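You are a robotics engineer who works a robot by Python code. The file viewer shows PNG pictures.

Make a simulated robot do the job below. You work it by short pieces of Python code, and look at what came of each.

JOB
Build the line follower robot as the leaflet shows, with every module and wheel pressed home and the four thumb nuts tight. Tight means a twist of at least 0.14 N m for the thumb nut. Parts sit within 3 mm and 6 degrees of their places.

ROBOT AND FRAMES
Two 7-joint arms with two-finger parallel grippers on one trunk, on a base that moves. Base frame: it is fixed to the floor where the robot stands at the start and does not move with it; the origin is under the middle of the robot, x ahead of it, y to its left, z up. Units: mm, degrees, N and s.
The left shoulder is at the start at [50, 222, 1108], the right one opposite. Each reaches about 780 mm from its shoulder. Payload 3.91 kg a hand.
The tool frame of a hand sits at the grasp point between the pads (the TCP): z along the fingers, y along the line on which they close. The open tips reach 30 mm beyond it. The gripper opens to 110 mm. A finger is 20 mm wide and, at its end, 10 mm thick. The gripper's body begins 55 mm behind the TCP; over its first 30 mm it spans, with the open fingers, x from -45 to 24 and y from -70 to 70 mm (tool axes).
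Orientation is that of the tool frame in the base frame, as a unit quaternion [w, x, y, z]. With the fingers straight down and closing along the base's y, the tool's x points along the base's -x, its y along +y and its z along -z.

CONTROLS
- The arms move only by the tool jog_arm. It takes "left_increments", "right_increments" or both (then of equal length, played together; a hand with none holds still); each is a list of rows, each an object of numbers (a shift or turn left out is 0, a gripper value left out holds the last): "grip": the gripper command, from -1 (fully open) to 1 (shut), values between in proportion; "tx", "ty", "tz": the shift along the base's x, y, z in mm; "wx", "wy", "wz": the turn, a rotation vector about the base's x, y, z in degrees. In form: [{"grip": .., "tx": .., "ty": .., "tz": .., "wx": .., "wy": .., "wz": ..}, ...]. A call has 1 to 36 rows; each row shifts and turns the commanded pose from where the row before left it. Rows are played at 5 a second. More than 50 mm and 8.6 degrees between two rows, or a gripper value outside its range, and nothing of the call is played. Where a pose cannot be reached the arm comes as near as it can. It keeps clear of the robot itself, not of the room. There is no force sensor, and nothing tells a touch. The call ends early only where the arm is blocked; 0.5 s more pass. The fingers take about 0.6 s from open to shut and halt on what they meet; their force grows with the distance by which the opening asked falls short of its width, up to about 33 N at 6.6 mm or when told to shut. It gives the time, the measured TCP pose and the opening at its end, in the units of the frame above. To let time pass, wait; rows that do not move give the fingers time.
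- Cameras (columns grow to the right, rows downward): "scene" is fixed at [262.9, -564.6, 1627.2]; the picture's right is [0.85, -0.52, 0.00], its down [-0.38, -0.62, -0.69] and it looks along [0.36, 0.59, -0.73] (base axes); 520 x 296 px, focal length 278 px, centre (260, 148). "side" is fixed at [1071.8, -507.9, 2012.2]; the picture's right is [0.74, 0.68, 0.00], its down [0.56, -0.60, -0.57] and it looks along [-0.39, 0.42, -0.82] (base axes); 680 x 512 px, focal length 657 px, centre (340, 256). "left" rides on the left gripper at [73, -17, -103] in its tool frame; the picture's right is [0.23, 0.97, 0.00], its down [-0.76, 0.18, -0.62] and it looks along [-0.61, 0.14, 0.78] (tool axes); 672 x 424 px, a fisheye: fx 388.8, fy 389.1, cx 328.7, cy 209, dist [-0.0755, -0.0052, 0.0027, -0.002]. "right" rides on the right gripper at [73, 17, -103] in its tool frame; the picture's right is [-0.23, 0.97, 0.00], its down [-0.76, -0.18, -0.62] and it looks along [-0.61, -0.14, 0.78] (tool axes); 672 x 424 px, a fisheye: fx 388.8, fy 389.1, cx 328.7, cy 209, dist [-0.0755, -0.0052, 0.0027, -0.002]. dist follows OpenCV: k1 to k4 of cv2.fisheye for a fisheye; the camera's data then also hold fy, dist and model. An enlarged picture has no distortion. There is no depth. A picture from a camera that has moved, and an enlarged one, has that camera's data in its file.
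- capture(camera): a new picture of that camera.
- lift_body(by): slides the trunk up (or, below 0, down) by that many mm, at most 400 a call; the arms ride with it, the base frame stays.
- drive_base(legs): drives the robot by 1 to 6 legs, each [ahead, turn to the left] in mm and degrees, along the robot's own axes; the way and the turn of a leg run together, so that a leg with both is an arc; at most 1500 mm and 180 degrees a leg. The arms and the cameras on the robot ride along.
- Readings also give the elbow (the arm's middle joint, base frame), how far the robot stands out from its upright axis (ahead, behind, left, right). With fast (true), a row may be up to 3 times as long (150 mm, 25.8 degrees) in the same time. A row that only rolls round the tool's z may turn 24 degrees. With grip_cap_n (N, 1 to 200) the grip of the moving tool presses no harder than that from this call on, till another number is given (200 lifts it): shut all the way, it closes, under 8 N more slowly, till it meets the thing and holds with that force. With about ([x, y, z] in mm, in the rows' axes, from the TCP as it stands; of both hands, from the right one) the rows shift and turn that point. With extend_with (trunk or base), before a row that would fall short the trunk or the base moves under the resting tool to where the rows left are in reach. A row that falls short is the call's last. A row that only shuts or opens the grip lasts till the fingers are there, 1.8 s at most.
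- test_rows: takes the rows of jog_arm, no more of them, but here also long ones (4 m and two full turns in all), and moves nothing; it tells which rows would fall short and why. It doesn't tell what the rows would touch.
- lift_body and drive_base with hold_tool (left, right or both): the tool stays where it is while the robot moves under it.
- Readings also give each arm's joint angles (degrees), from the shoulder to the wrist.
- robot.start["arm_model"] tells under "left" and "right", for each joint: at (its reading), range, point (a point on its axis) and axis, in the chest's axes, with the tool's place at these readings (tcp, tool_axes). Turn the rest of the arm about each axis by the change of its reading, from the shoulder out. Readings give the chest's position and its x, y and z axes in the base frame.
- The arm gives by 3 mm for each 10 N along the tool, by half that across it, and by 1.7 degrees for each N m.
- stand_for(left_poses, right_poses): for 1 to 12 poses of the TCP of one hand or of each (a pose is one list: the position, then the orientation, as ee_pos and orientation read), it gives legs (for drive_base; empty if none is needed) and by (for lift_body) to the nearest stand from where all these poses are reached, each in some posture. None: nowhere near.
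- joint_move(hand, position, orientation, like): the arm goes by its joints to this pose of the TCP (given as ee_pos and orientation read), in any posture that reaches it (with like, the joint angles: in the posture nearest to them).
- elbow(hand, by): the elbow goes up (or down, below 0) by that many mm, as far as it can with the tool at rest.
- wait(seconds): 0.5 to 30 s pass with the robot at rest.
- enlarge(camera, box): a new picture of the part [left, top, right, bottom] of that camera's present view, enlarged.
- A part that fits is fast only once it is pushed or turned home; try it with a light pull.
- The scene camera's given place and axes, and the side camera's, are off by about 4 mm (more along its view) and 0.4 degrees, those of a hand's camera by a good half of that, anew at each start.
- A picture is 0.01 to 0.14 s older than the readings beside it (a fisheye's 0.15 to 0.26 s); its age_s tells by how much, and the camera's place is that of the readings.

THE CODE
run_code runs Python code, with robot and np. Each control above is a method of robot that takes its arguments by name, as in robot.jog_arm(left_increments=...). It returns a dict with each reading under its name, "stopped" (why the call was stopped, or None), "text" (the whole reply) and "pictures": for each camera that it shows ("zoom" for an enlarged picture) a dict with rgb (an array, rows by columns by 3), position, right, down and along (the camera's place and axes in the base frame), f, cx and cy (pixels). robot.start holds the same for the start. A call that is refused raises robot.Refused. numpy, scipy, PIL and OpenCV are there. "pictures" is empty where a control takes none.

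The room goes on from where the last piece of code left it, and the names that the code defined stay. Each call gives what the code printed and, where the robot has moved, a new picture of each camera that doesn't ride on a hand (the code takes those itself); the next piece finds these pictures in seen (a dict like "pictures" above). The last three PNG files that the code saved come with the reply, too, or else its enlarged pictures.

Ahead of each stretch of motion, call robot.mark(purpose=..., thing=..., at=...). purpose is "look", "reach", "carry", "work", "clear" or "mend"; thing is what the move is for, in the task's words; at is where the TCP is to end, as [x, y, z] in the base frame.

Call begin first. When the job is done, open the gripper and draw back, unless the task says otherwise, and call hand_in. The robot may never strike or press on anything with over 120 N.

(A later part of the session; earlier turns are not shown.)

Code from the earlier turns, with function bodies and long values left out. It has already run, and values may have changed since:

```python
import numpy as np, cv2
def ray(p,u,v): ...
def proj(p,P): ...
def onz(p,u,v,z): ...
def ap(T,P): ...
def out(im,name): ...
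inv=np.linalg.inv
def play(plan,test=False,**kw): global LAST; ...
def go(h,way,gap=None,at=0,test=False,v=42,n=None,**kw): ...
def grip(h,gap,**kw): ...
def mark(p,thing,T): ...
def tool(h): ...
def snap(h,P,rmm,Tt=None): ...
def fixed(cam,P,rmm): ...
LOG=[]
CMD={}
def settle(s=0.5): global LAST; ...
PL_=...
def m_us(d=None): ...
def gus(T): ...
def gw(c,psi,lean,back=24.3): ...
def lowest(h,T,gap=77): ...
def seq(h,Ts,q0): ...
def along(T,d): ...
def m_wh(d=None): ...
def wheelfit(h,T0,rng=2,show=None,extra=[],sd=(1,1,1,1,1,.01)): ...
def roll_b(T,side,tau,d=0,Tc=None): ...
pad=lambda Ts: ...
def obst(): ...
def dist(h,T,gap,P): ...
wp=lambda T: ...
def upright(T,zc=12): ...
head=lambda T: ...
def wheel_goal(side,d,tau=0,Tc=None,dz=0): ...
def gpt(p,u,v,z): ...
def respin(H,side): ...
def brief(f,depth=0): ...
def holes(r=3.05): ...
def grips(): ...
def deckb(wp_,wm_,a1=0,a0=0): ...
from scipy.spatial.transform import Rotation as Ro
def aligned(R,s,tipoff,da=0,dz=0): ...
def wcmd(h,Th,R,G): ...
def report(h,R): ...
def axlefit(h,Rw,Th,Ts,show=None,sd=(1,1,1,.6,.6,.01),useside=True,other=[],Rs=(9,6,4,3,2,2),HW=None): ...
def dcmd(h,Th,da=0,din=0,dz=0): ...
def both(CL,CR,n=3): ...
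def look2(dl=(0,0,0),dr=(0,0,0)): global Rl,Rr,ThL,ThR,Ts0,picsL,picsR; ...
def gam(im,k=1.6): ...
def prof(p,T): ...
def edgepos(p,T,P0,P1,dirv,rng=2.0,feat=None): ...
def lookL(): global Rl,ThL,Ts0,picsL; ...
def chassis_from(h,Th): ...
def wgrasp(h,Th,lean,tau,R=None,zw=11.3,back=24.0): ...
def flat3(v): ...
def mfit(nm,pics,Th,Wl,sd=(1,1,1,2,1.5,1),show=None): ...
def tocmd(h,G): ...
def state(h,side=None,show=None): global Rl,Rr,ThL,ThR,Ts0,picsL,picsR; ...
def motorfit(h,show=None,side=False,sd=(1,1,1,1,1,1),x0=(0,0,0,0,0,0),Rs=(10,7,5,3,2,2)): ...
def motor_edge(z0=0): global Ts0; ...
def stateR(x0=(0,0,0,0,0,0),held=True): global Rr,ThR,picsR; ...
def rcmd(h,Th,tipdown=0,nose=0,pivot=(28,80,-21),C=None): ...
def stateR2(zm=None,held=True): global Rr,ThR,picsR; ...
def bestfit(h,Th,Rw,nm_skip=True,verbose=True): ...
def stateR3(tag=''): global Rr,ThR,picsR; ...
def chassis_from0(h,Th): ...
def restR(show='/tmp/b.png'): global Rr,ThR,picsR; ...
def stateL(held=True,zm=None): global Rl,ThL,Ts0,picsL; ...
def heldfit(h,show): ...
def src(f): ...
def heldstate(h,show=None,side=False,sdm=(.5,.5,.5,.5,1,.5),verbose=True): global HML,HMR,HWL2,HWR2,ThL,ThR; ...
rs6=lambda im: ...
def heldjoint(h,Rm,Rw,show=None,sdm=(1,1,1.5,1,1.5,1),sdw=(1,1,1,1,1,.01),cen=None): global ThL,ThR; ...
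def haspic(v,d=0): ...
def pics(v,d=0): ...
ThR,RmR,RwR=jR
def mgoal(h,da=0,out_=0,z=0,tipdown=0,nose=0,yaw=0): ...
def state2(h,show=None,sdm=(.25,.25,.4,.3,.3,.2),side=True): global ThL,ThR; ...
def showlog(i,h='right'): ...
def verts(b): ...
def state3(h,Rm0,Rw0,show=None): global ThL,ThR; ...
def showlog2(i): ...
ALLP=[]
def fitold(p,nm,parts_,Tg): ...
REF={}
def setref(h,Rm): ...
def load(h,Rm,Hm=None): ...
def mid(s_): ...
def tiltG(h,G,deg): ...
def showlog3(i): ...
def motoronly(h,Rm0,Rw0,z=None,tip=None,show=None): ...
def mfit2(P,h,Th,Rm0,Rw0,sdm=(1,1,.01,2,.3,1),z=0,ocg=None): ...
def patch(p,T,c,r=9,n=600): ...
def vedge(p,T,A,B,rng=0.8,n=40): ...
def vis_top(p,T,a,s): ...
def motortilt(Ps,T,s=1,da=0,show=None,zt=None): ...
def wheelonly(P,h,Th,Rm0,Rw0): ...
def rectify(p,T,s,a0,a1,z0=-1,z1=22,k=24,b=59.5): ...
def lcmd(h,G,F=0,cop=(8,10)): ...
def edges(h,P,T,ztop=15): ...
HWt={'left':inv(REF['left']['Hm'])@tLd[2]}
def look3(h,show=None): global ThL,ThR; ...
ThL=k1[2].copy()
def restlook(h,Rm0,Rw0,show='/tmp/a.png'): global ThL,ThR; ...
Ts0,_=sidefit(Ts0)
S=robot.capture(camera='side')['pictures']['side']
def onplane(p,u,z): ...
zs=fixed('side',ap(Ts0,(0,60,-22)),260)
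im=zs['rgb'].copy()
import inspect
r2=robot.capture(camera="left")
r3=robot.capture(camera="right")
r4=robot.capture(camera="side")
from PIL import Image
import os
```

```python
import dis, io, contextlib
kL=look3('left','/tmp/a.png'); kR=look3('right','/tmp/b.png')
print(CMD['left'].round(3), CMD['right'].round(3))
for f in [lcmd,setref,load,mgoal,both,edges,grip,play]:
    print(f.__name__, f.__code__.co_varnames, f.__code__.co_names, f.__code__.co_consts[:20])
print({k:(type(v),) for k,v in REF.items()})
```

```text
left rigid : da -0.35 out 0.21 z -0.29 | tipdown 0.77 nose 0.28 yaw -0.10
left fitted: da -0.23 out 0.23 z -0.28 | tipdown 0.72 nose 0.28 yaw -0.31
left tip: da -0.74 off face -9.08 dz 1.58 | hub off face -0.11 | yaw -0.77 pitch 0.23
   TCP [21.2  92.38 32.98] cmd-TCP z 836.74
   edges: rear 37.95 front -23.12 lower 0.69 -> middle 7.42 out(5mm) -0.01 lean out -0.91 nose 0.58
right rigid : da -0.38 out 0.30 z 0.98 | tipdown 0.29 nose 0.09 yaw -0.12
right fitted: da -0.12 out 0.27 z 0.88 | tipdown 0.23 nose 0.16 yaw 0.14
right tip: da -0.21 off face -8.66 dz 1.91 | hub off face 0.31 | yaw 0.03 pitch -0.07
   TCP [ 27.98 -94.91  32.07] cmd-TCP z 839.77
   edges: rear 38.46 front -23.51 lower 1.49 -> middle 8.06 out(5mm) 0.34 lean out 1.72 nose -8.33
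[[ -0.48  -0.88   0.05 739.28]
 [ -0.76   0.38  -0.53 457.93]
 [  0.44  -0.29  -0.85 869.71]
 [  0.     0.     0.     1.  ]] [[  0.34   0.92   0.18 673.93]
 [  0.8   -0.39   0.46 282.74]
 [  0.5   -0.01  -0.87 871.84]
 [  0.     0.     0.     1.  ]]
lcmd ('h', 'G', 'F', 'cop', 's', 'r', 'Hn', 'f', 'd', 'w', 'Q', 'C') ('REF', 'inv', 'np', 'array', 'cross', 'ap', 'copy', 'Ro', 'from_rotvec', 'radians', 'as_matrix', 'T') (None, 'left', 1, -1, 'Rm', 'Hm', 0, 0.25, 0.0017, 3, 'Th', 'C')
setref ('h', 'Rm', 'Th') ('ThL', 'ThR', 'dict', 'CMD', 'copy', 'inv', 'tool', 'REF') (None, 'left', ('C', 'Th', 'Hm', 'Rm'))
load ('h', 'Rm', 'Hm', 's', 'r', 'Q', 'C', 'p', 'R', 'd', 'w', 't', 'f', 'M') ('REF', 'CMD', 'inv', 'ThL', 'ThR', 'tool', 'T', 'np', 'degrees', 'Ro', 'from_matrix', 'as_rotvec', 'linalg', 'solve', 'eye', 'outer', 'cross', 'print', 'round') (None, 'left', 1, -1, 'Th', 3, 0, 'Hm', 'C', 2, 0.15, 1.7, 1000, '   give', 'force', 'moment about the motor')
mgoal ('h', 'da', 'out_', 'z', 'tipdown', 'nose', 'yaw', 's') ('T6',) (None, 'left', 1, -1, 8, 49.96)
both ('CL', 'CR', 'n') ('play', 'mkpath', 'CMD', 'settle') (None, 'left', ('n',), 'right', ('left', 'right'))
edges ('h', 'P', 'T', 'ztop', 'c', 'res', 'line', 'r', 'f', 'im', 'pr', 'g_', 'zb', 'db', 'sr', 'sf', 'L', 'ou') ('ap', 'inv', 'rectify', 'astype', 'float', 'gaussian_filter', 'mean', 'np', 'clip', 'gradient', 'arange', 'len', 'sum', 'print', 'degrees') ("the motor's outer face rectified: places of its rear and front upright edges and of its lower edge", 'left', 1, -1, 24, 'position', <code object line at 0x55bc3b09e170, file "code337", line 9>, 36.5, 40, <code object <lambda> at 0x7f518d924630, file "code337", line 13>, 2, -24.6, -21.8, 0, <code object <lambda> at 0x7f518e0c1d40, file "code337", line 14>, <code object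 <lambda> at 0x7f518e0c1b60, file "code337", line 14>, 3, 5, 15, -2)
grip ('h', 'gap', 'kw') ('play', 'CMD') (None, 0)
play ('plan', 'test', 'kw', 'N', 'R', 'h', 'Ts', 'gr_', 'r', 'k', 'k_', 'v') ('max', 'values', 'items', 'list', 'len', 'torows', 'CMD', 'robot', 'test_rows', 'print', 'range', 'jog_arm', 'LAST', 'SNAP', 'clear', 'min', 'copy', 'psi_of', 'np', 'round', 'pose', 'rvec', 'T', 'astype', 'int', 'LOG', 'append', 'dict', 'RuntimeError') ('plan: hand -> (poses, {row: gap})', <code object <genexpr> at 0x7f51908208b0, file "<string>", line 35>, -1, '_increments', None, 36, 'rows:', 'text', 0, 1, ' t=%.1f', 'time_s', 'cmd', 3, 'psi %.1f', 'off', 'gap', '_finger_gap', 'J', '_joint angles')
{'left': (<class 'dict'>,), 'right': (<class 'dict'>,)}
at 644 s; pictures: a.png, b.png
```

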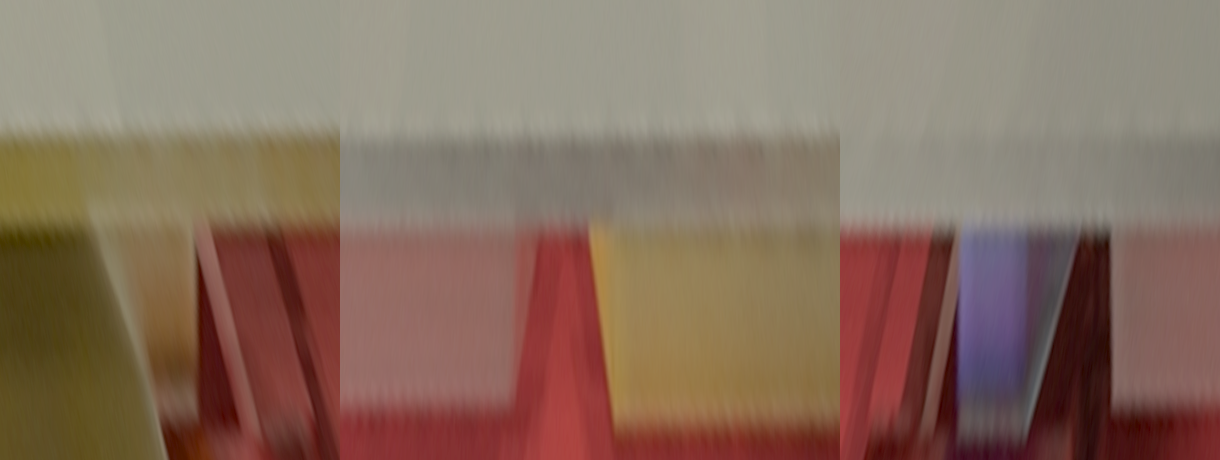

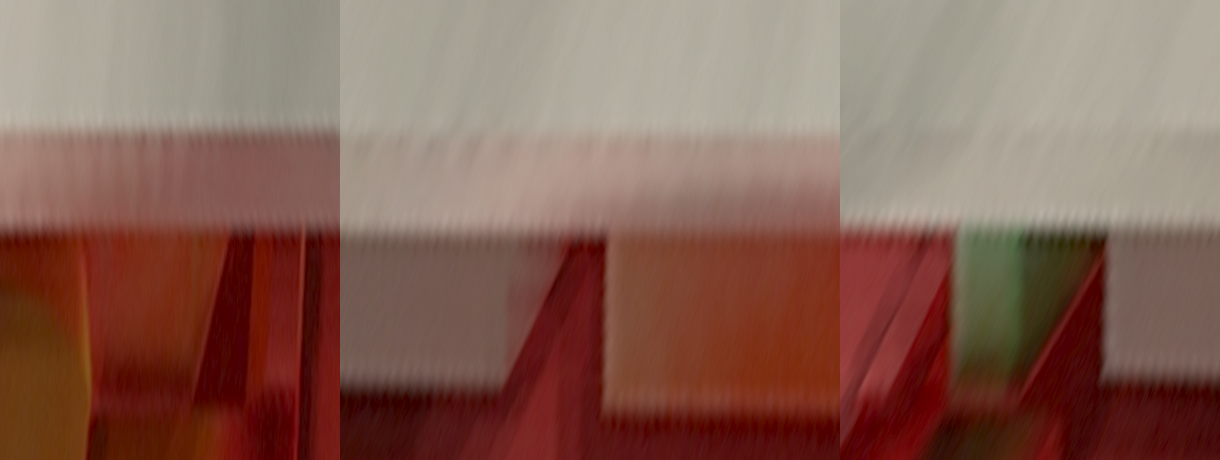

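```python
load('left',kL[0]); load('right',kR[0])
def dsc(h,C):
    Th=ThL if h=='left' else ThR
    D=inv(Th)@C; D0_=inv(Th)@CMD[h]
    print(h,'shift',(D[:3,3]-D0_[:3,3]).round(2),'turn',np.degrees(Ro.from_matrix(D[:3,:3]@D0_[:3,:3].T).as_rotvec()).round(2))
for F in (11,6,1,0):
    dsc('left',lcmd('left',mgoal('left',-0.3,0.15,-0.2,0.6,0.2,-0.1),F))
for F in (6,1,0):
    dsc('right',lcmd('right',mgoal('right',-0.3,0.25,1.0,0.3,0.1,-0.1),F))
print(LOG[-1].keys() if LOG else None)
```

```text
give [-0.28  0.2   2.52] [-0.53 -0.26 -0.05] force [ 0.1 -2.3 10.5] moment about the motor [ 0.21 -0.29 -0.07]
   give [-0.04 -0.38  1.62] [ 0.54 -0.05 -0.02] force [-0.3  0.1  6.2] moment about the motor [ 0.04 -0.16 -0.02]
left shift [-0.19  0.24 -0.28] turn [-0.1  -0.29 -0.05]
left shift [-0.18  0.24  0.97] turn [-0.37 -0.24 -0.05]
left shift [-0.18  0.24  2.22] turn [-0.65 -0.19 -0.05]
left shift [-0.18  0.24  2.47] turn [-0.7  -0.18 -0.05]
right shift [ 0.05 -0.31  0.15] turn [ 0.17 -0.19  0.  ]
right shift [ 0.05 -0.31  1.4 ] turn [ 0.47 -0.08  0.  ]
right shift [ 0.05 -0.31  1.65] turn [ 0.52 -0.06  0.  ]
Traceback (most recent call last):
  File "code361", line 10, in <module>
    print(LOG[-1].keys() if LOG else None)
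          ^^^^^^^^^^^^
AttributeError: 'tuple' object has no attribute 'keys'
at 644 s; pictures: none, as the robot has not moved
```

```python
CLu=lcmd('left',mgoal('left',-0.3,0.15,-0.2,0.55,0.2,-0.1),1.5)
CRu=lcmd('right',mgoal('right',-0.3,0.25,1.0,0.3,0.1,-0.1),1.0)
mark("clear","left motor with its wheel",CLu)
both(CLu,CRu,4)
kL2=look3('left','/tmp/a.png'); load('left',kL2[0])
kR2=look3('right'); load('right',kR2[0])
```

```text
t=645.5 left cmd [739.21 458.24 871.78] psi 66.7 off [-0.5 -1.7  1.7] [0.1 0.2 0.4] gap 63.6 J [  86   14 -100   44  -52   69 -110]
 t=645.5 right cmd [673.86 282.43 873.25] psi -112.9 off [-0.2 -0.5 -0.9] [-0.1 -0.1  0.5] gap 63.2 J [  80   47  -92  107 -103   53    8]
left rigid : da -0.38 out 0.19 z -0.29 | tipdown 0.73 nose 0.27 yaw -0.05
left fitted: da -0.26 out 0.22 z -0.27 | tipdown 0.67 nose 0.27 yaw -0.26
left tip: da -0.61 off face -8.79 dz 1.21 | hub off face 0.18 | yaw -0.24 pitch -0.11
   TCP [21.14 92.4  32.94] cmd-TCP z 838.83
   edges: rear 37.87 front -23.21 lower 0.77 -> middle 7.33 out(5mm) -0.01 lean out -1.07 nose -1.17
   give [-0.15 -0.05  0.43] [ 0.1  -0.05  0.05] force [-0.7 -0.9  1.8] moment about the motor [ 0.16 -0.08  0.04]
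right rigid : da -0.30 out 0.41 z 1.12 | tipdown 0.17 nose 0.10 yaw 0.24
right fitted: da 0.04 out 0.38 z 1.08 | tipdown 0.13 nose 0.14 yaw 0.40
right tip: da -0.12 off face -8.67 dz 2.07 | hub off face 0.30 | yaw -0.32 pitch 0.09
   TCP [ 28.34 -94.96  32.12] cmd-TCP z 841.13
   edges: rear 38.43 front -24.16 lower 0.88 -> middle 8.15 out(5mm) 0.59 lean out 3.23 nose -12.25
   give [ 0.27 -0.11  0.27] [0.19 0.03 0.34] force [ 1.8 -0.3  0.9] moment about the motor [0.08 0.05 0.28]
at 646 s; pictures: scene, side, a.png
```

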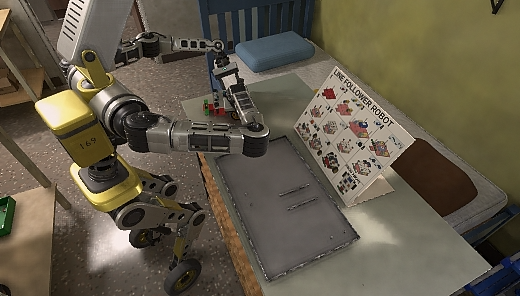

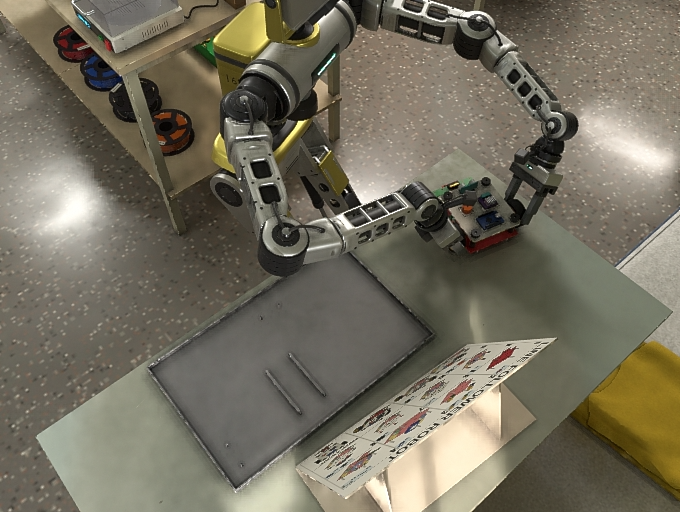

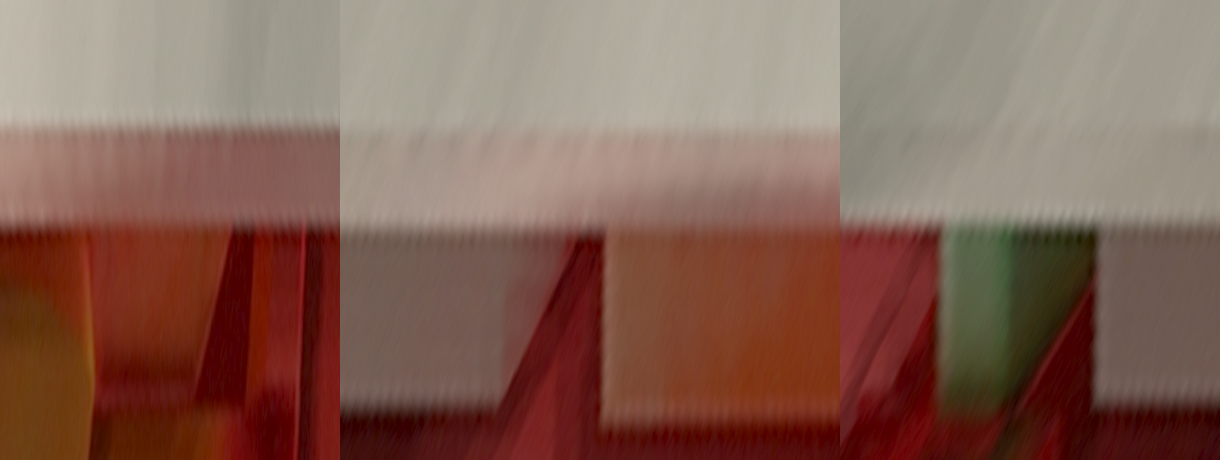

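```python
mark("clear","left wheel",CMD['left'])
grip('left',72); settle()
Rw_=inv(kL2[2])@tool('left')@HWt['left']
rL=restlook('left',kL2[0],Rw_)
```

```text
t=646.6 left cmd [739.21 458.24 871.78] psi 66.7 off [-0.1 -0.5 -0.1] [0.1 0.2 0.4] gap 72.3 J [  86   14 -100   44  -52   69 -110]
left fitted: da -0.37 out 0.43 z -0.26 | tipdown 0.66 nose 0.31 yaw -0.18
left tip: da -1.12 off face -8.81 dz 1.93 | hub off face 0.16 | yaw -1.33 pitch -0.05
   tyre top b 79.44 TCP [21.03 92.38 31.84] cmd-TCP z 839.94
   edges: rear 38.47 front -23.58 lower -0.95 -> middle 7.36 out(5mm) 0.30 lean out 1.12 nose -1.04
at 647 s; pictures: scene, side, a.png
```

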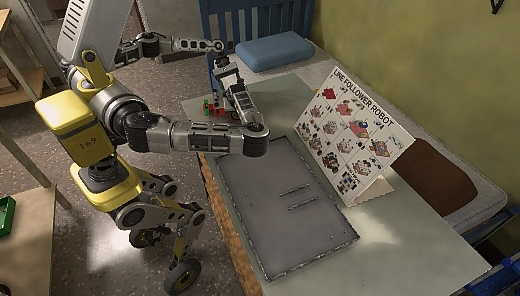

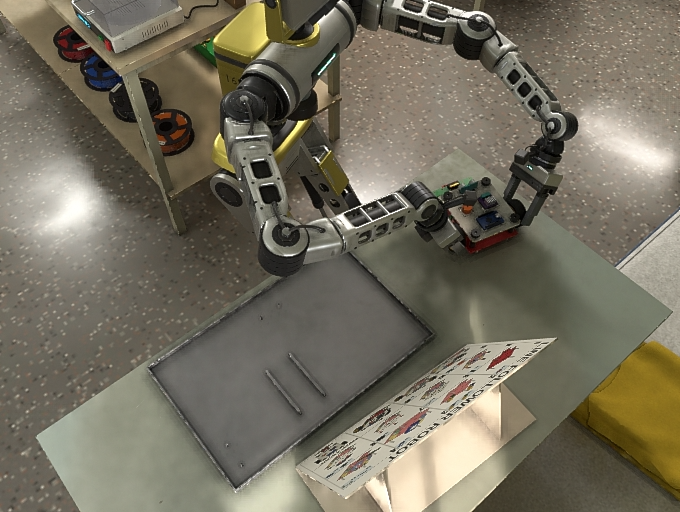

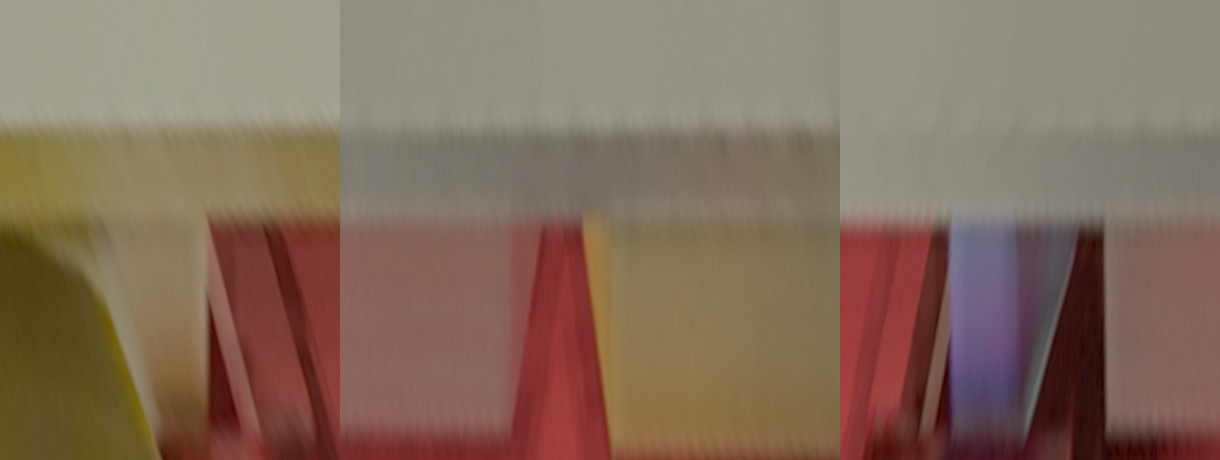

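```python
mark("work","left motor: light pull",CMD['left'])
grip('left',0,grip_cap_n=1.5); settle()
C0_=CMD['left'].copy()
kL3=look3('left')
Cup=C0_.copy(); Cup[2,3]+=2.5
go('left',[Cup],n=3); settle()
kL4=look3('left','/tmp/a.png')
Image.fromarray(kL4[1]['rgb']).save('/tmp/l.png')
```

```text
t=648.5 left cmd [739.21 458.24 871.78] psi 66.7 off [ 0.1 -0.6  0.4] [0.1 0.2 0.4] gap 64.7 J [  86   14 -100   44  -52   69 -110]
left rigid : da -0.38 out 0.17 z -1.13 | tipdown 0.73 nose 0.29 yaw -0.07
left fitted: da -0.39 out 0.33 z -1.09 | tipdown 0.66 nose 0.32 yaw -0.19
left tip: da -1.15 off face -8.53 dz 2.59 | hub off face 0.44 | yaw -1.11 pitch -0.49
   TCP [21.14 92.37 32.1 ] cmd-TCP z 839.67
   edges: rear 38.51 front -23.58 lower -0.98 -> middle 7.38 out(5mm) 0.32 lean out -0.18 nose 0.50
 t=649.7 left cmd [739.21 458.24 874.28] psi 66.7 off [ 0.9 -1.4 -0.2] [-0.   0.1  0.4] gap 64.7 J [  86   14 -100   45  -52   69 -110]
left rigid : da -0.40 out 0.04 z 0.79 | tipdown 0.77 nose 0.29 yaw -0.07
left fitted: da -0.48 out 0.18 z 0.82 | tipdown 0.71 nose 0.31 yaw -0.30
left tip: da -1.17 off face -8.77 dz 4.09 | hub off face 0.19 | yaw -1.23 pitch 0.02
   TCP [21.12 92.22 34.06] cmd-TCP z 840.21
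   edges: rear 38.06 front -23.53 lower 2.22 -> middle 7.22 out(5mm) 0.16 lean out -0.29 nose 0.70
Traceback (most recent call last):
  File "code364", line 8, in <module>
    Image.fromarray(kL4[1]['rgb']).save('/tmp/l.png')
                    ~~~~~~^^^^^^^
TypeError: list indices must be integers or slices, not str
at 650 s; pictures: scene, side, a.png
```

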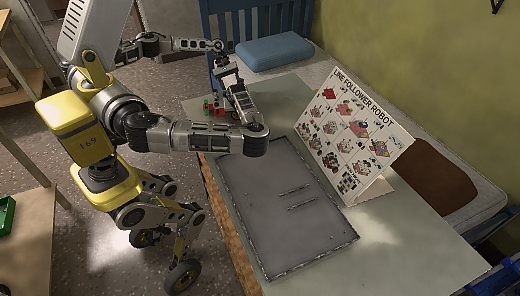

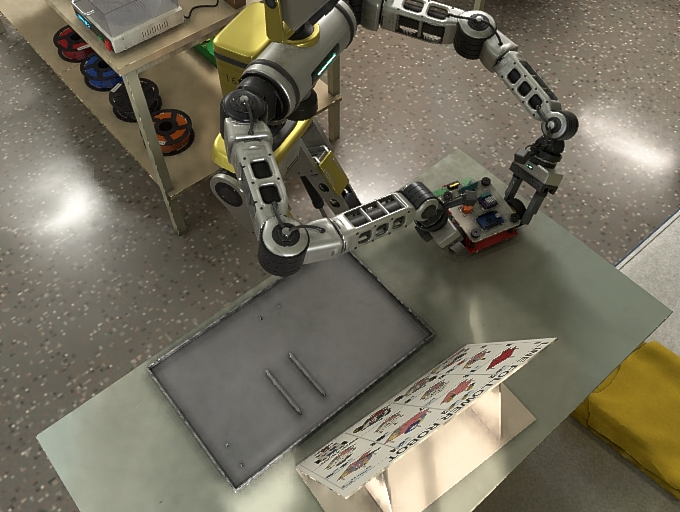

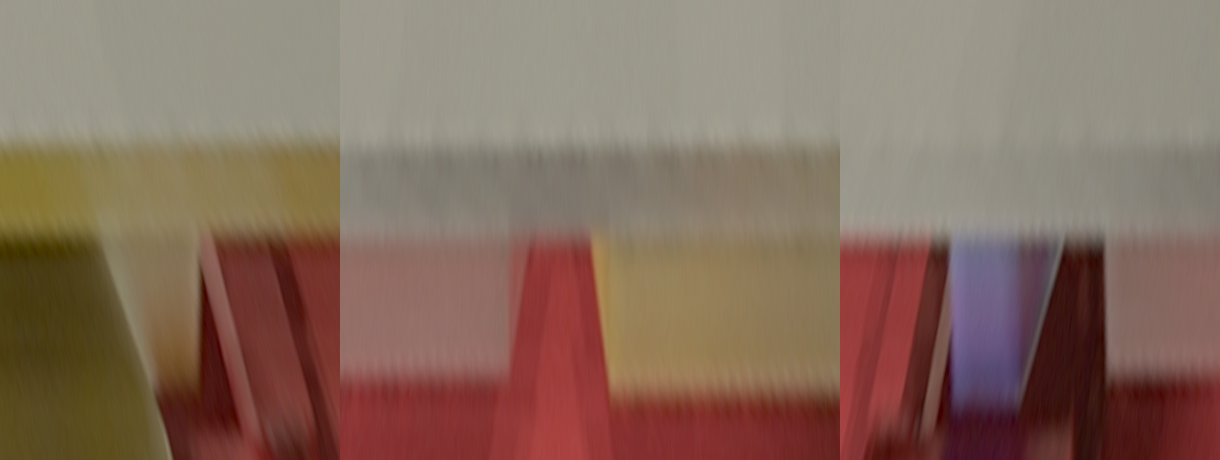

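```python
import cv2
print([ (type(p), p['rgb'].shape, p['f']) for p in kL3[1]])
A=kL3[1]; Bq=kL4[1]
ims=[]
for pa,pb in zip(A,Bq):
    a=cv2.cvtColor(pa['rgb'],cv2.COLOR_RGB2GRAY).astype(float); b=cv2.cvtColor(pb['rgb'],cv2.COLOR_RGB2GRAY).astype(float)
    from scipy.ndimage import gaussian_filter
    d=gaussian_filter(np.log(b+8)-np.log(a+8),1.2)
    ims.append(np.hstack([pa['rgb'],np.repeat(np.clip(128+d*400,0,255)[...,None],3,2).astype(np.uint8)]))
w=max(i.shape[1] for i in ims)
Image.fromarray(np.vstack([np.pad(i,((0,0),(0,w-i.shape[1]),(0,0))) for i in ims])).save('/tmp/b.png')
```

```text
[(<class 'dict'>, (672, 672, 3), 763.5), (<class 'dict'>, (672, 672, 3), 2245.0), (<class 'dict'>, (672, 672, 3), 1976.5), (<class 'dict'>, (672, 672, 3), 1948.3), (<class 'dict'>, (672, 672, 3), 379.5)]
at 650 s; pictures: none, as the robot has not moved
```

View /tmp/b.png

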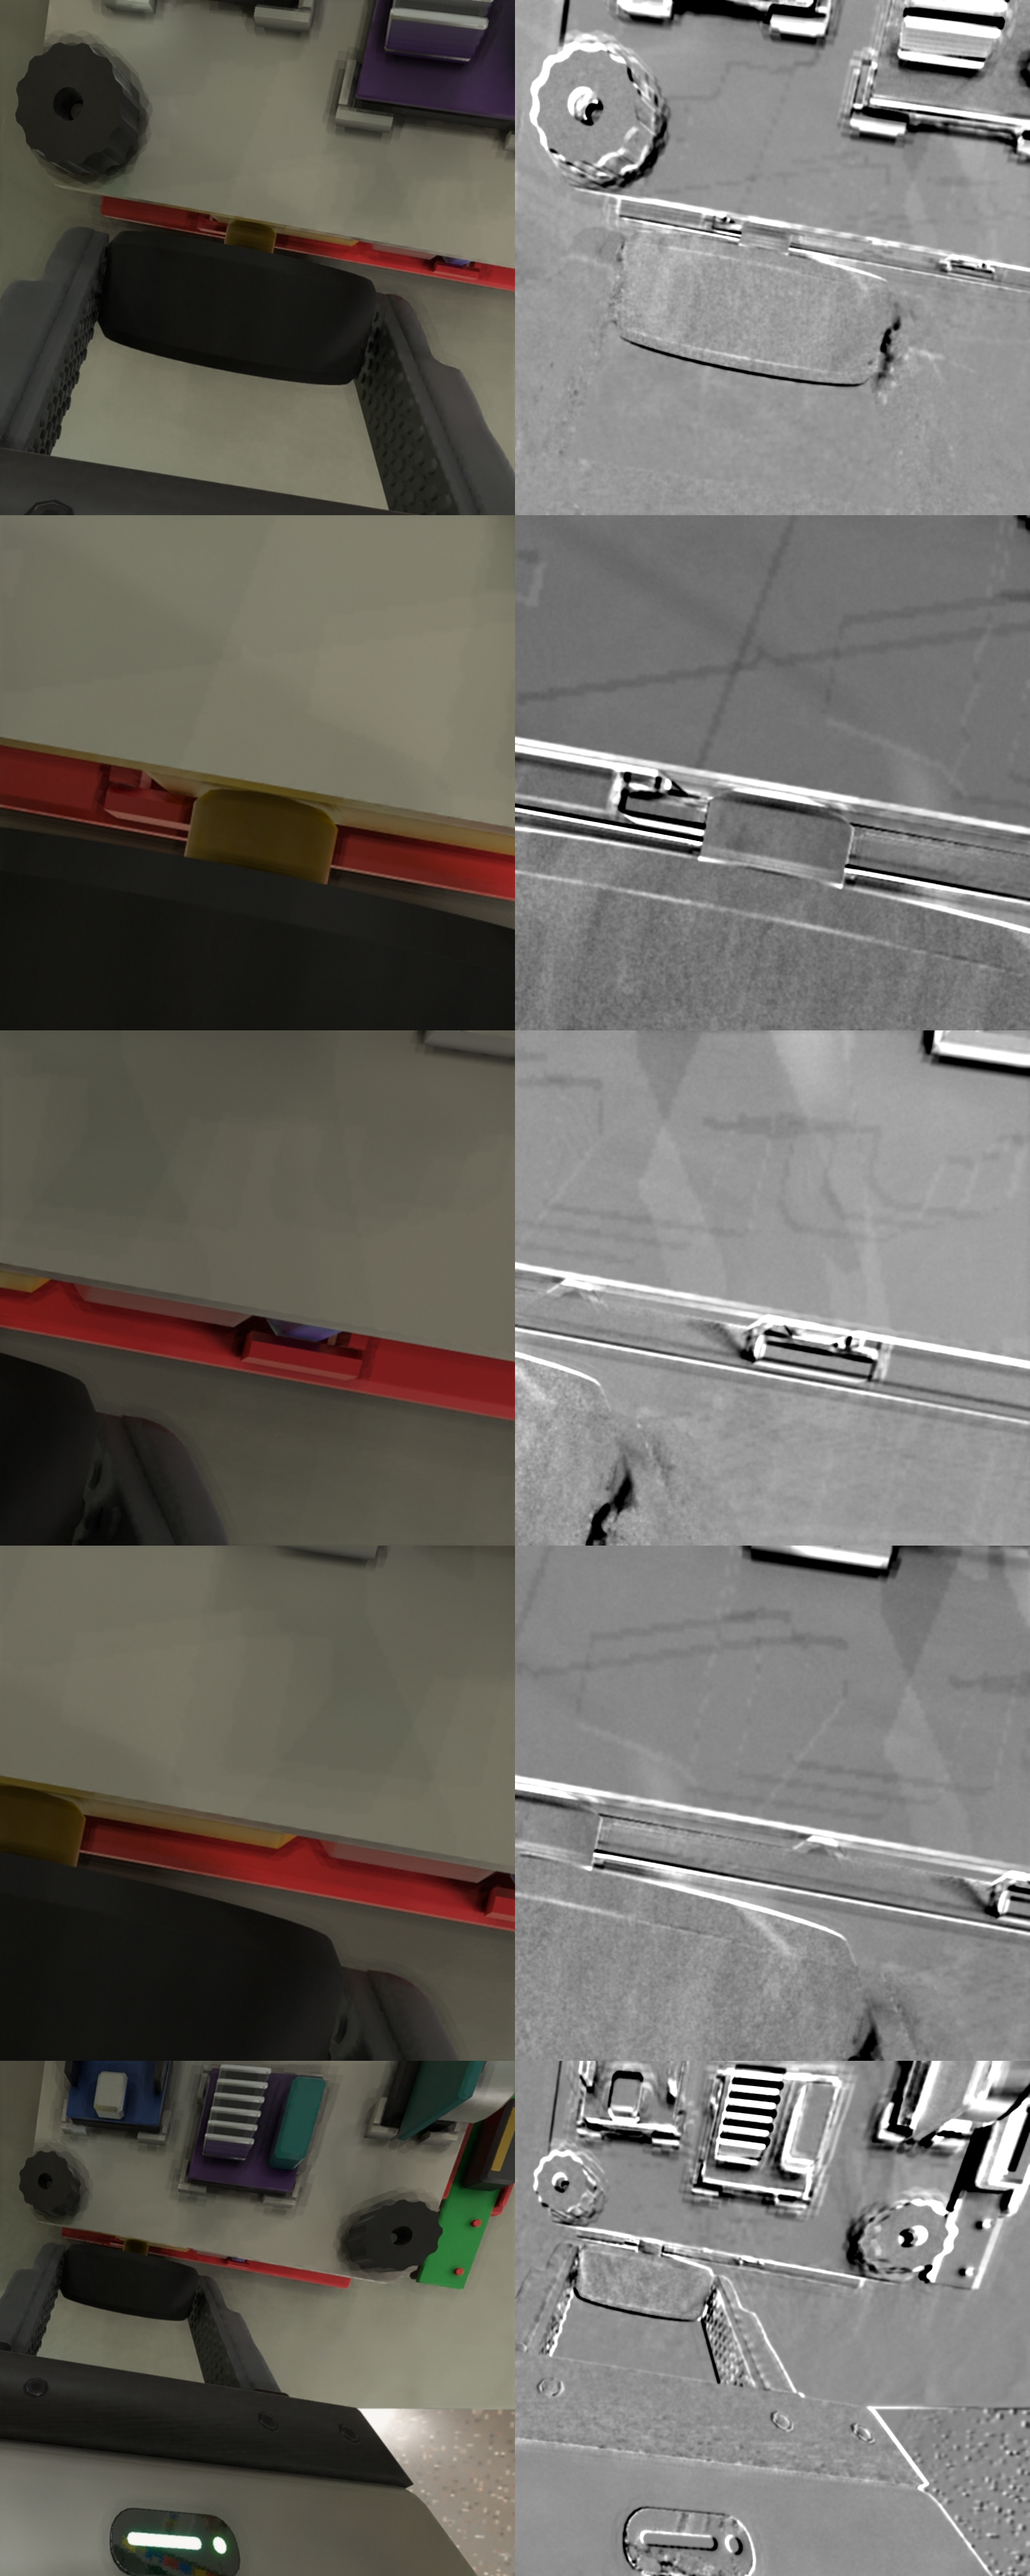

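```python
def desc(M,n=14):
    print(type(M), len(M))
    for m in (M if isinstance(M,(list,tuple)) else M.items()):
        s=str(m)
        print('  ',s[:230].replace('\n',' '))
np.set_printoptions(precision=2,suppress=True,linewidth=200)
for nm in ['MW','HO']:
    print(nm); 
    try: desc(globals()[nm])
    except Exception as e: print(e, globals()[nm])
print(len(ALLP), type(ALLP))
print(PL_.keys() if hasattr(PL_,'keys') else PL_)
```

```text
MW
<class 'list'> 5
   [[ 30.06   0.     0.  ]  [ 29.8    3.92   0.  ]  [ 29.03   7.78   0.  ]  [ 27.77  11.5    0.  ]  [ 26.03  15.03   0.  ]  [ 23.84  18.3    0.  ]  [ 21.25  21.25   0.  ]  [ 18.3   23.84   0.  ]  [ 15.03  26.03   0.  ]  [ 11.5   27.7
   <Decal object at 0x7f518e2f6f30>
   <Decal object at 0x7f518e2f80b0>
   [[ 5.98  0.   21.69]  [ 5.78  1.55 21.69]  [ 5.18  2.99 21.69]  [ 4.23  4.23 21.69]  [ 2.99  5.18 21.69]  [ 1.55  5.78 21.69]  [ 0.    5.98 21.69]  [-1.55  5.78 21.69]  [-2.99  5.18 21.69]  [-4.23  4.23 21.69]  [-5.18  2.99 21.69]
   [[ 2.72  0.   31.72]  [ 2.59  0.84 31.72]  [ 2.2   1.6  31.72]  [ 1.6   2.2  31.72]  [ 0.84  2.59 31.72]  [ 0.    2.72 31.72]  [-0.84  2.59 31.72]  [-1.6   2.2  31.72]  [-2.2   1.6  31.72]  [-2.59  0.84 31.72]  [-2.72  0.   31.72]
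HO
<class 'list'> 2
   <Decal object at 0x7f518e1afd10>
   <Decal object at 0x7f518e1afef0>
122 <class 'list'>
dict_keys(['gm', 'bm', 'batt', 'line', 'strap', 'spFL', 'spFR', 'spRL', 'spRR', 'deck', 'nRL', 'nFR', 'nRR', 'nFL', 'drv', 'ctl', 'buz', 'us'])
at 650 s; pictures: none, as the robot has not moved
```

```python
print(type(ALLP[0]), (ALLP[0].keys() if isinstance(ALLP[0],dict) else [type(x) for x in ALLP[0]]))
from PIL import ImageDraw
def getp(e):
    if isinstance(e,dict): return '',e
    nm=[x for x in e if isinstance(x,str)]; p=[x for x in e if isinstance(x,dict)]
    return (nm[0] if nm else ''),p[0]
cols=12; S_=150
sheet=Image.new('RGB',(cols*S_,((len(ALLP)+cols-1)//cols)*S_))
for i,e in enumerate(ALLP):
    nm,p=getp(e)
    im=Image.fromarray(p['rgb']); im.thumbnail((S_,S_))
    d=ImageDraw.Draw(im); d.text((2,2),f"{i} {nm}",fill=(255,255,0))
    sheet.paste(im,((i%cols)*S_,(i//cols)*S_))
sheet.save('/tmp/b.png')
```

```text
<class 'tuple'> [<class 'str'>, <class 'int'>, <class 'dict'>]
at 650 s; pictures: b.png
```

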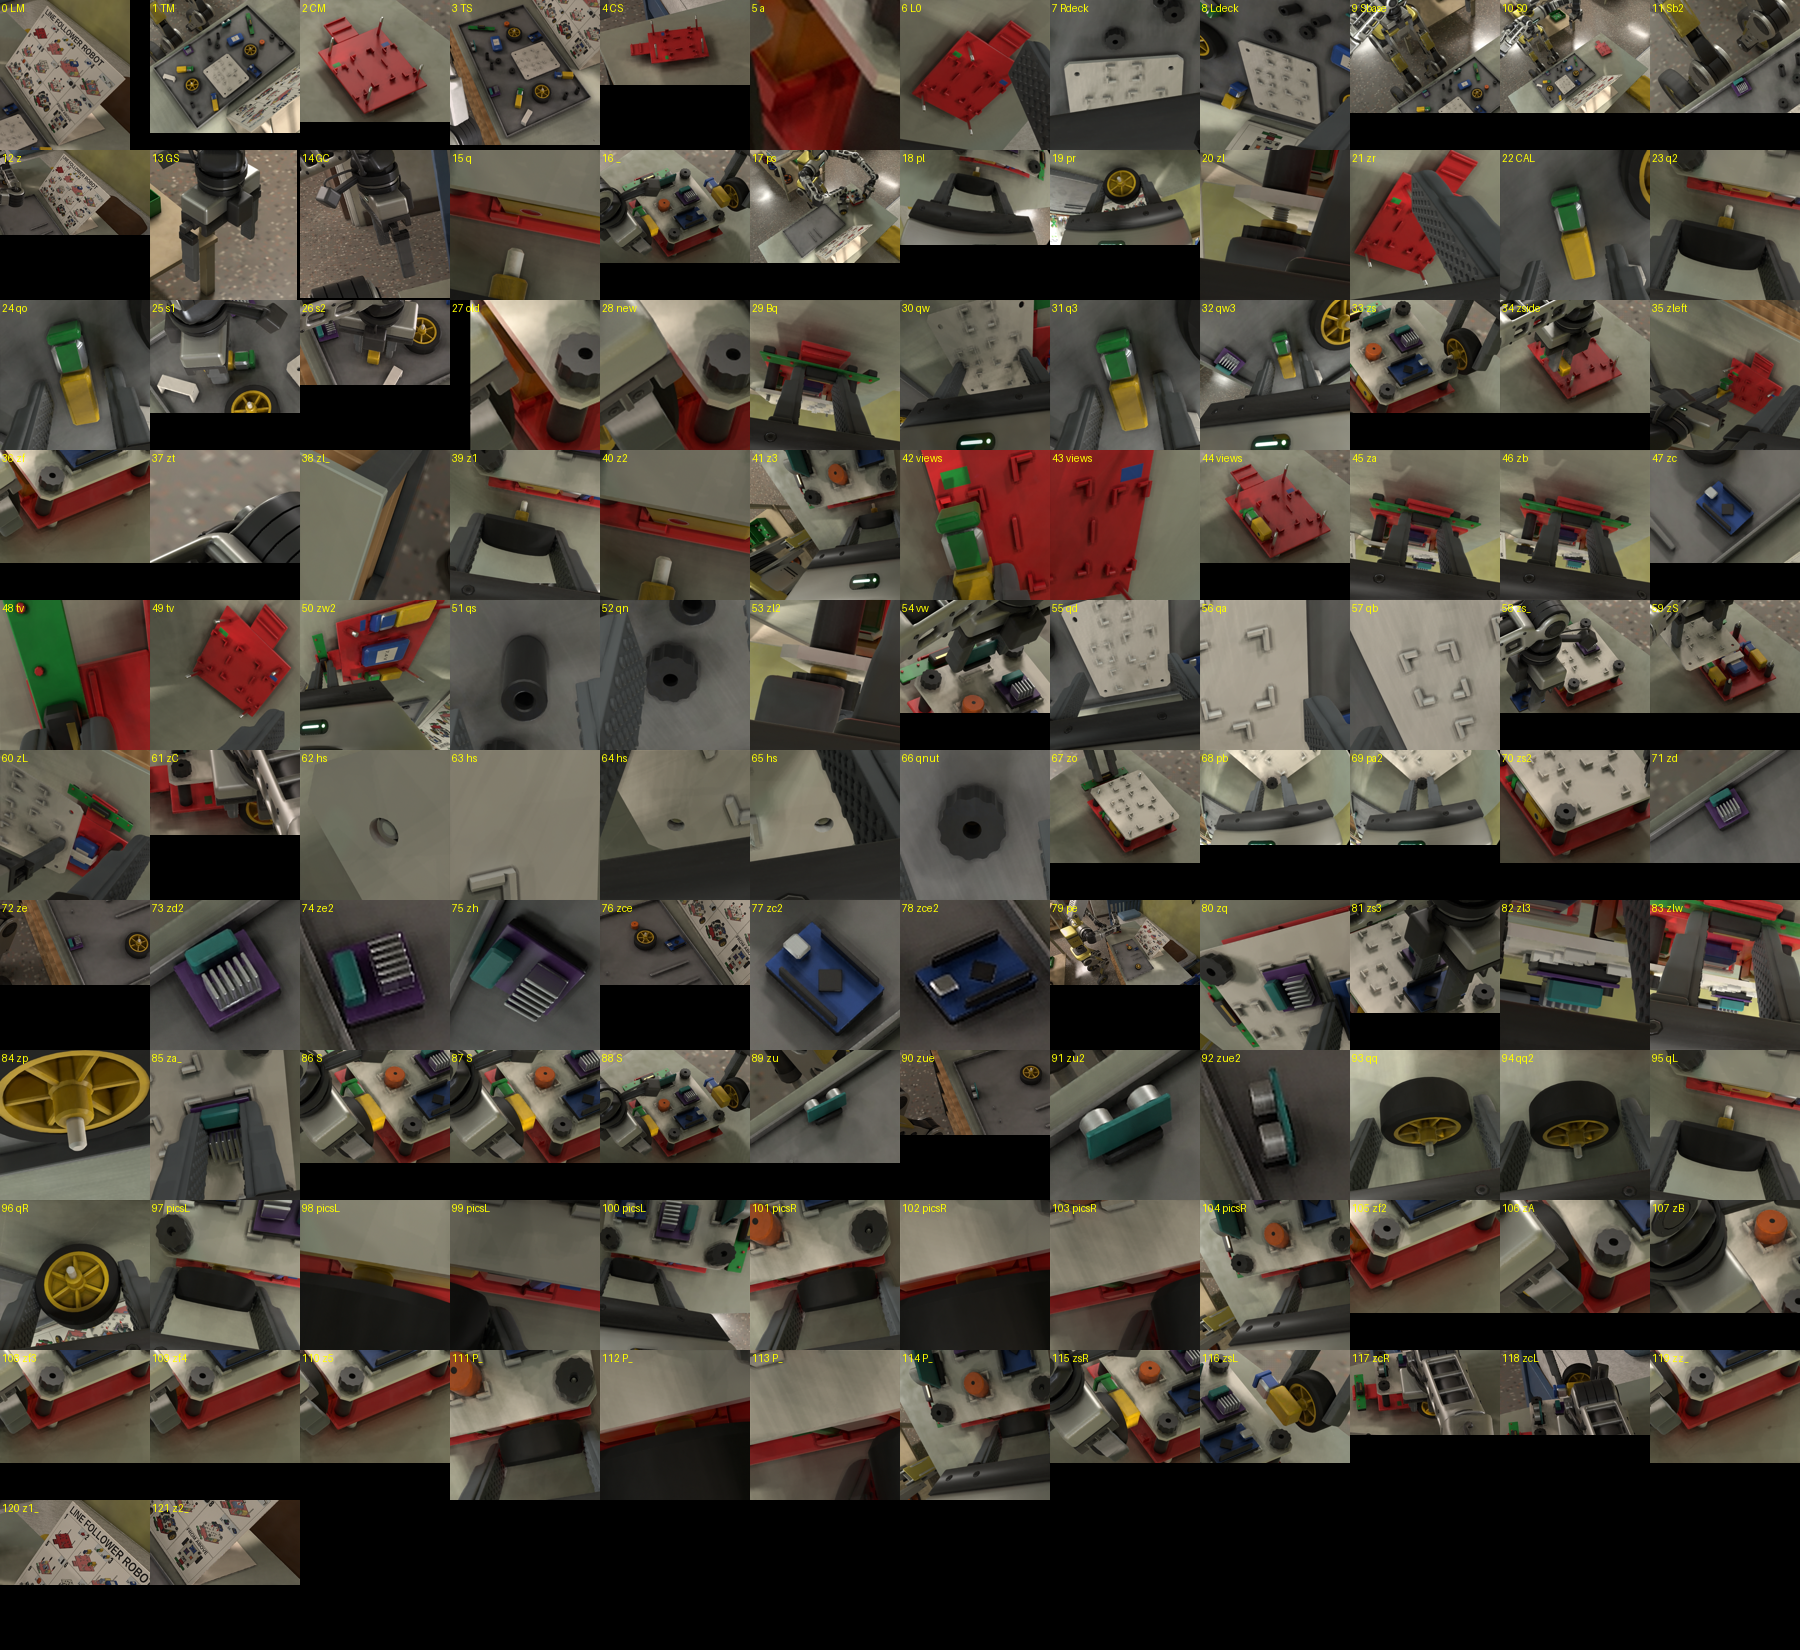

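View /tmp/b.png

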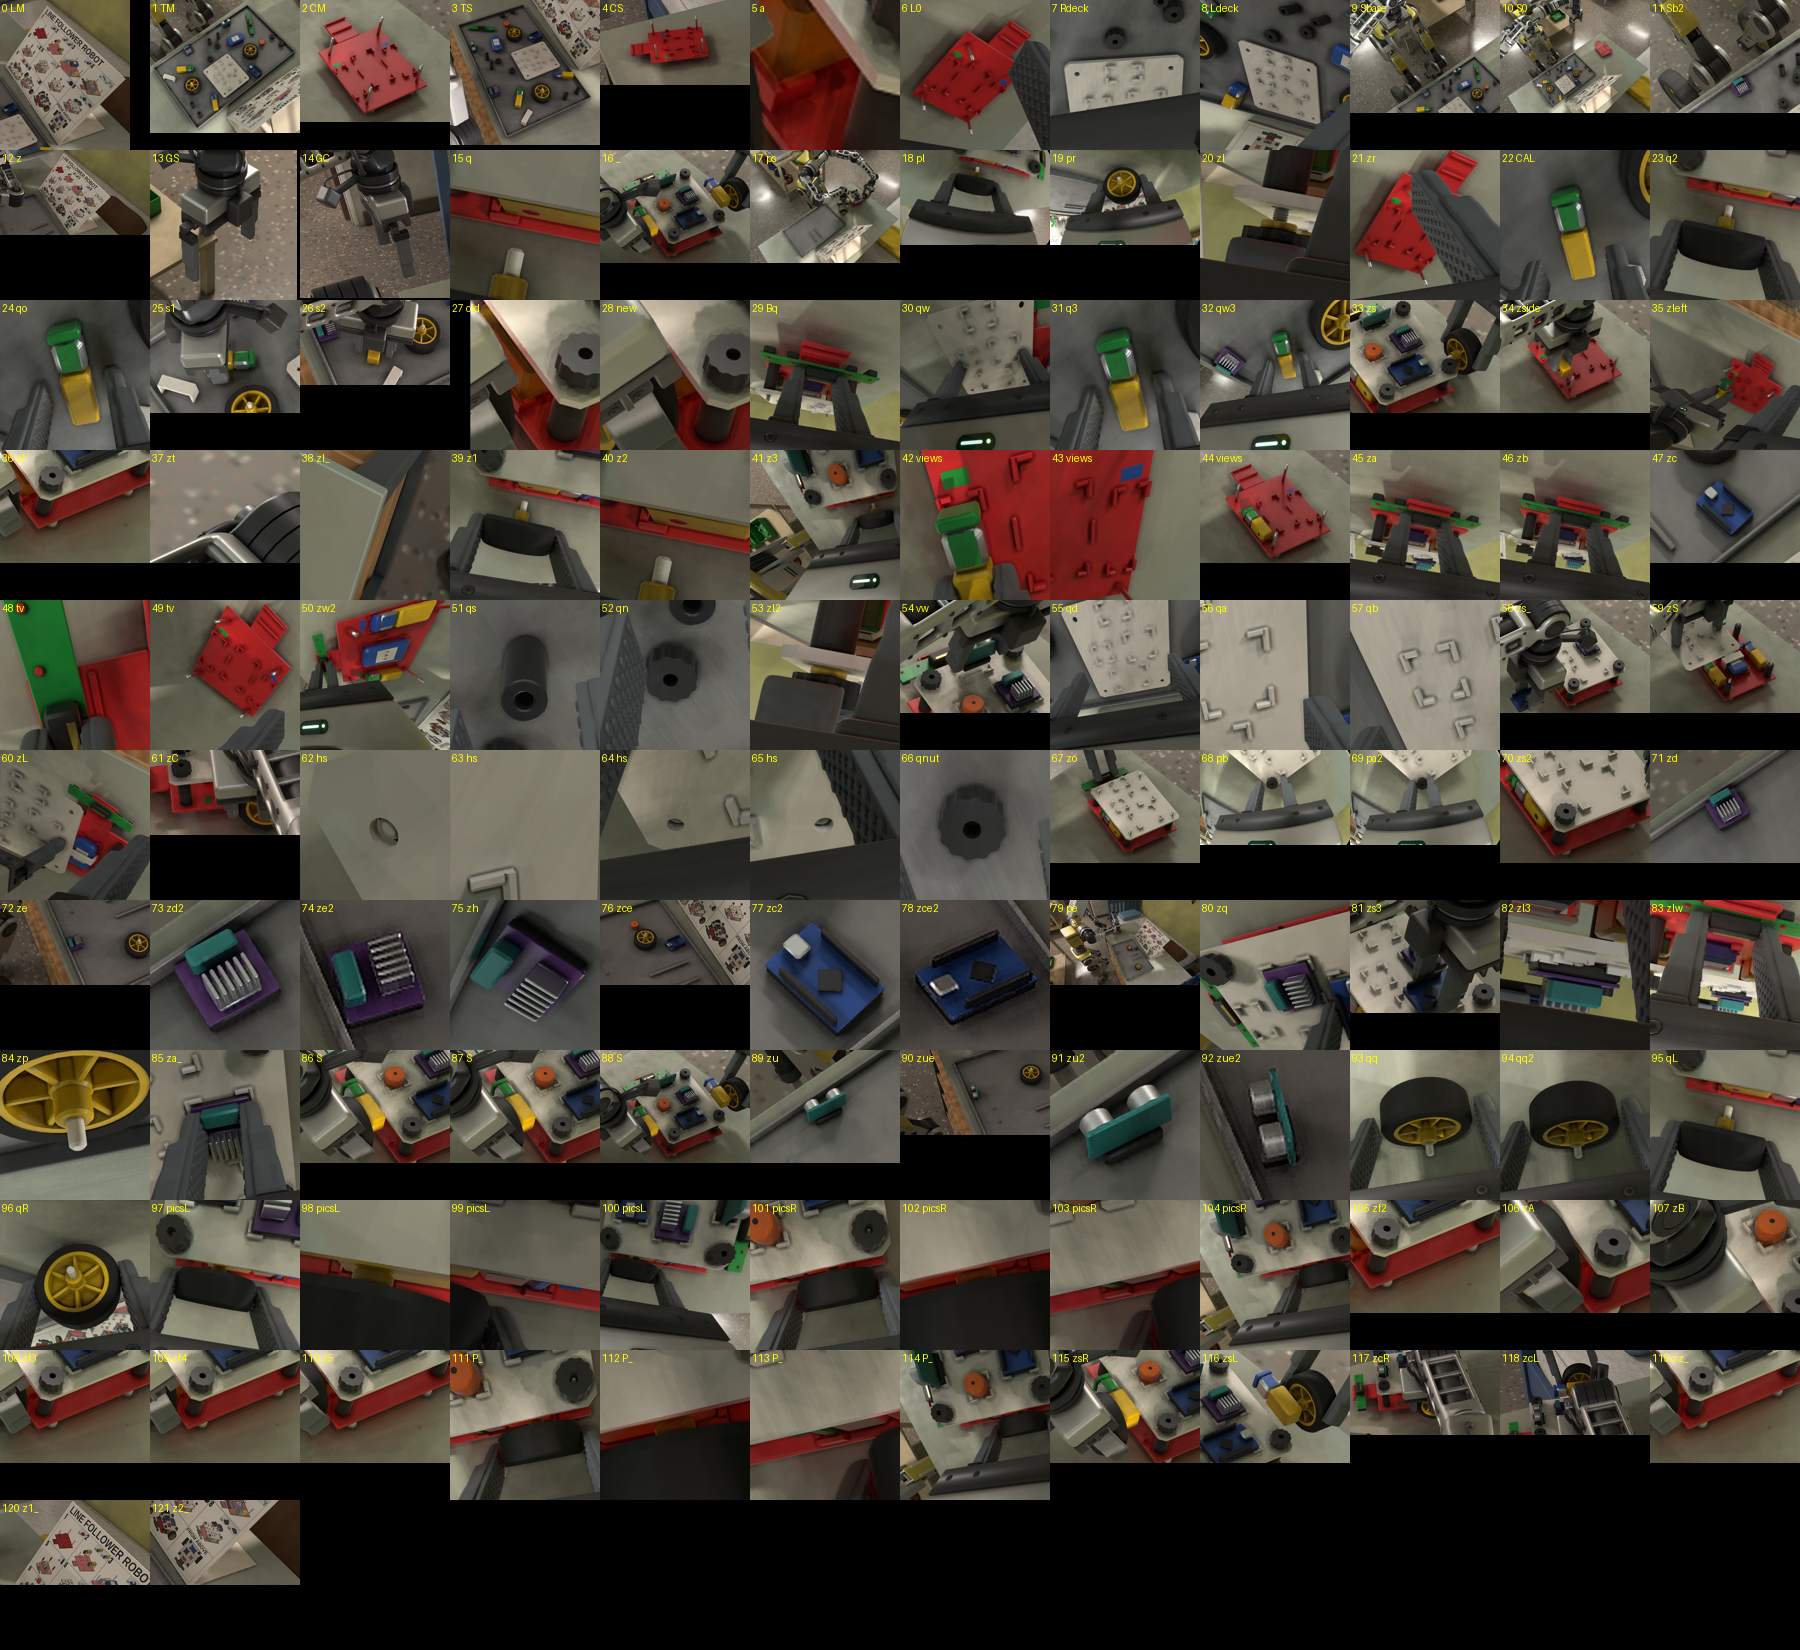

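```python
def sheetof(ids,S_=560,cols=3,fn='/tmp/b.png'):
    sh=Image.new('RGB',(cols*S_,((len(ids)+cols-1)//cols)*S_))
    for k,i in enumerate(ids):
        p=ALLP[i][2]; im=Image.fromarray(np.clip((p['rgb']/255.)**0.75*255,0,255).astype(np.uint8)); s=S_/max(im.size); im=im.resize((int(im.width*s),int(im.height*s)),Image.LANCZOS)
        ImageDraw.Draw(im).text((2,2),f"{i} {ALLP[i][0]}",fill=(255,255,0))
        sh.paste(im,((k%cols)*S_,(k//cols)*S_))
    sh.save(fn)
sheetof([15,84,116,44,42,70,13,14,115])
```

```text
at 650 s; pictures: b.png
```

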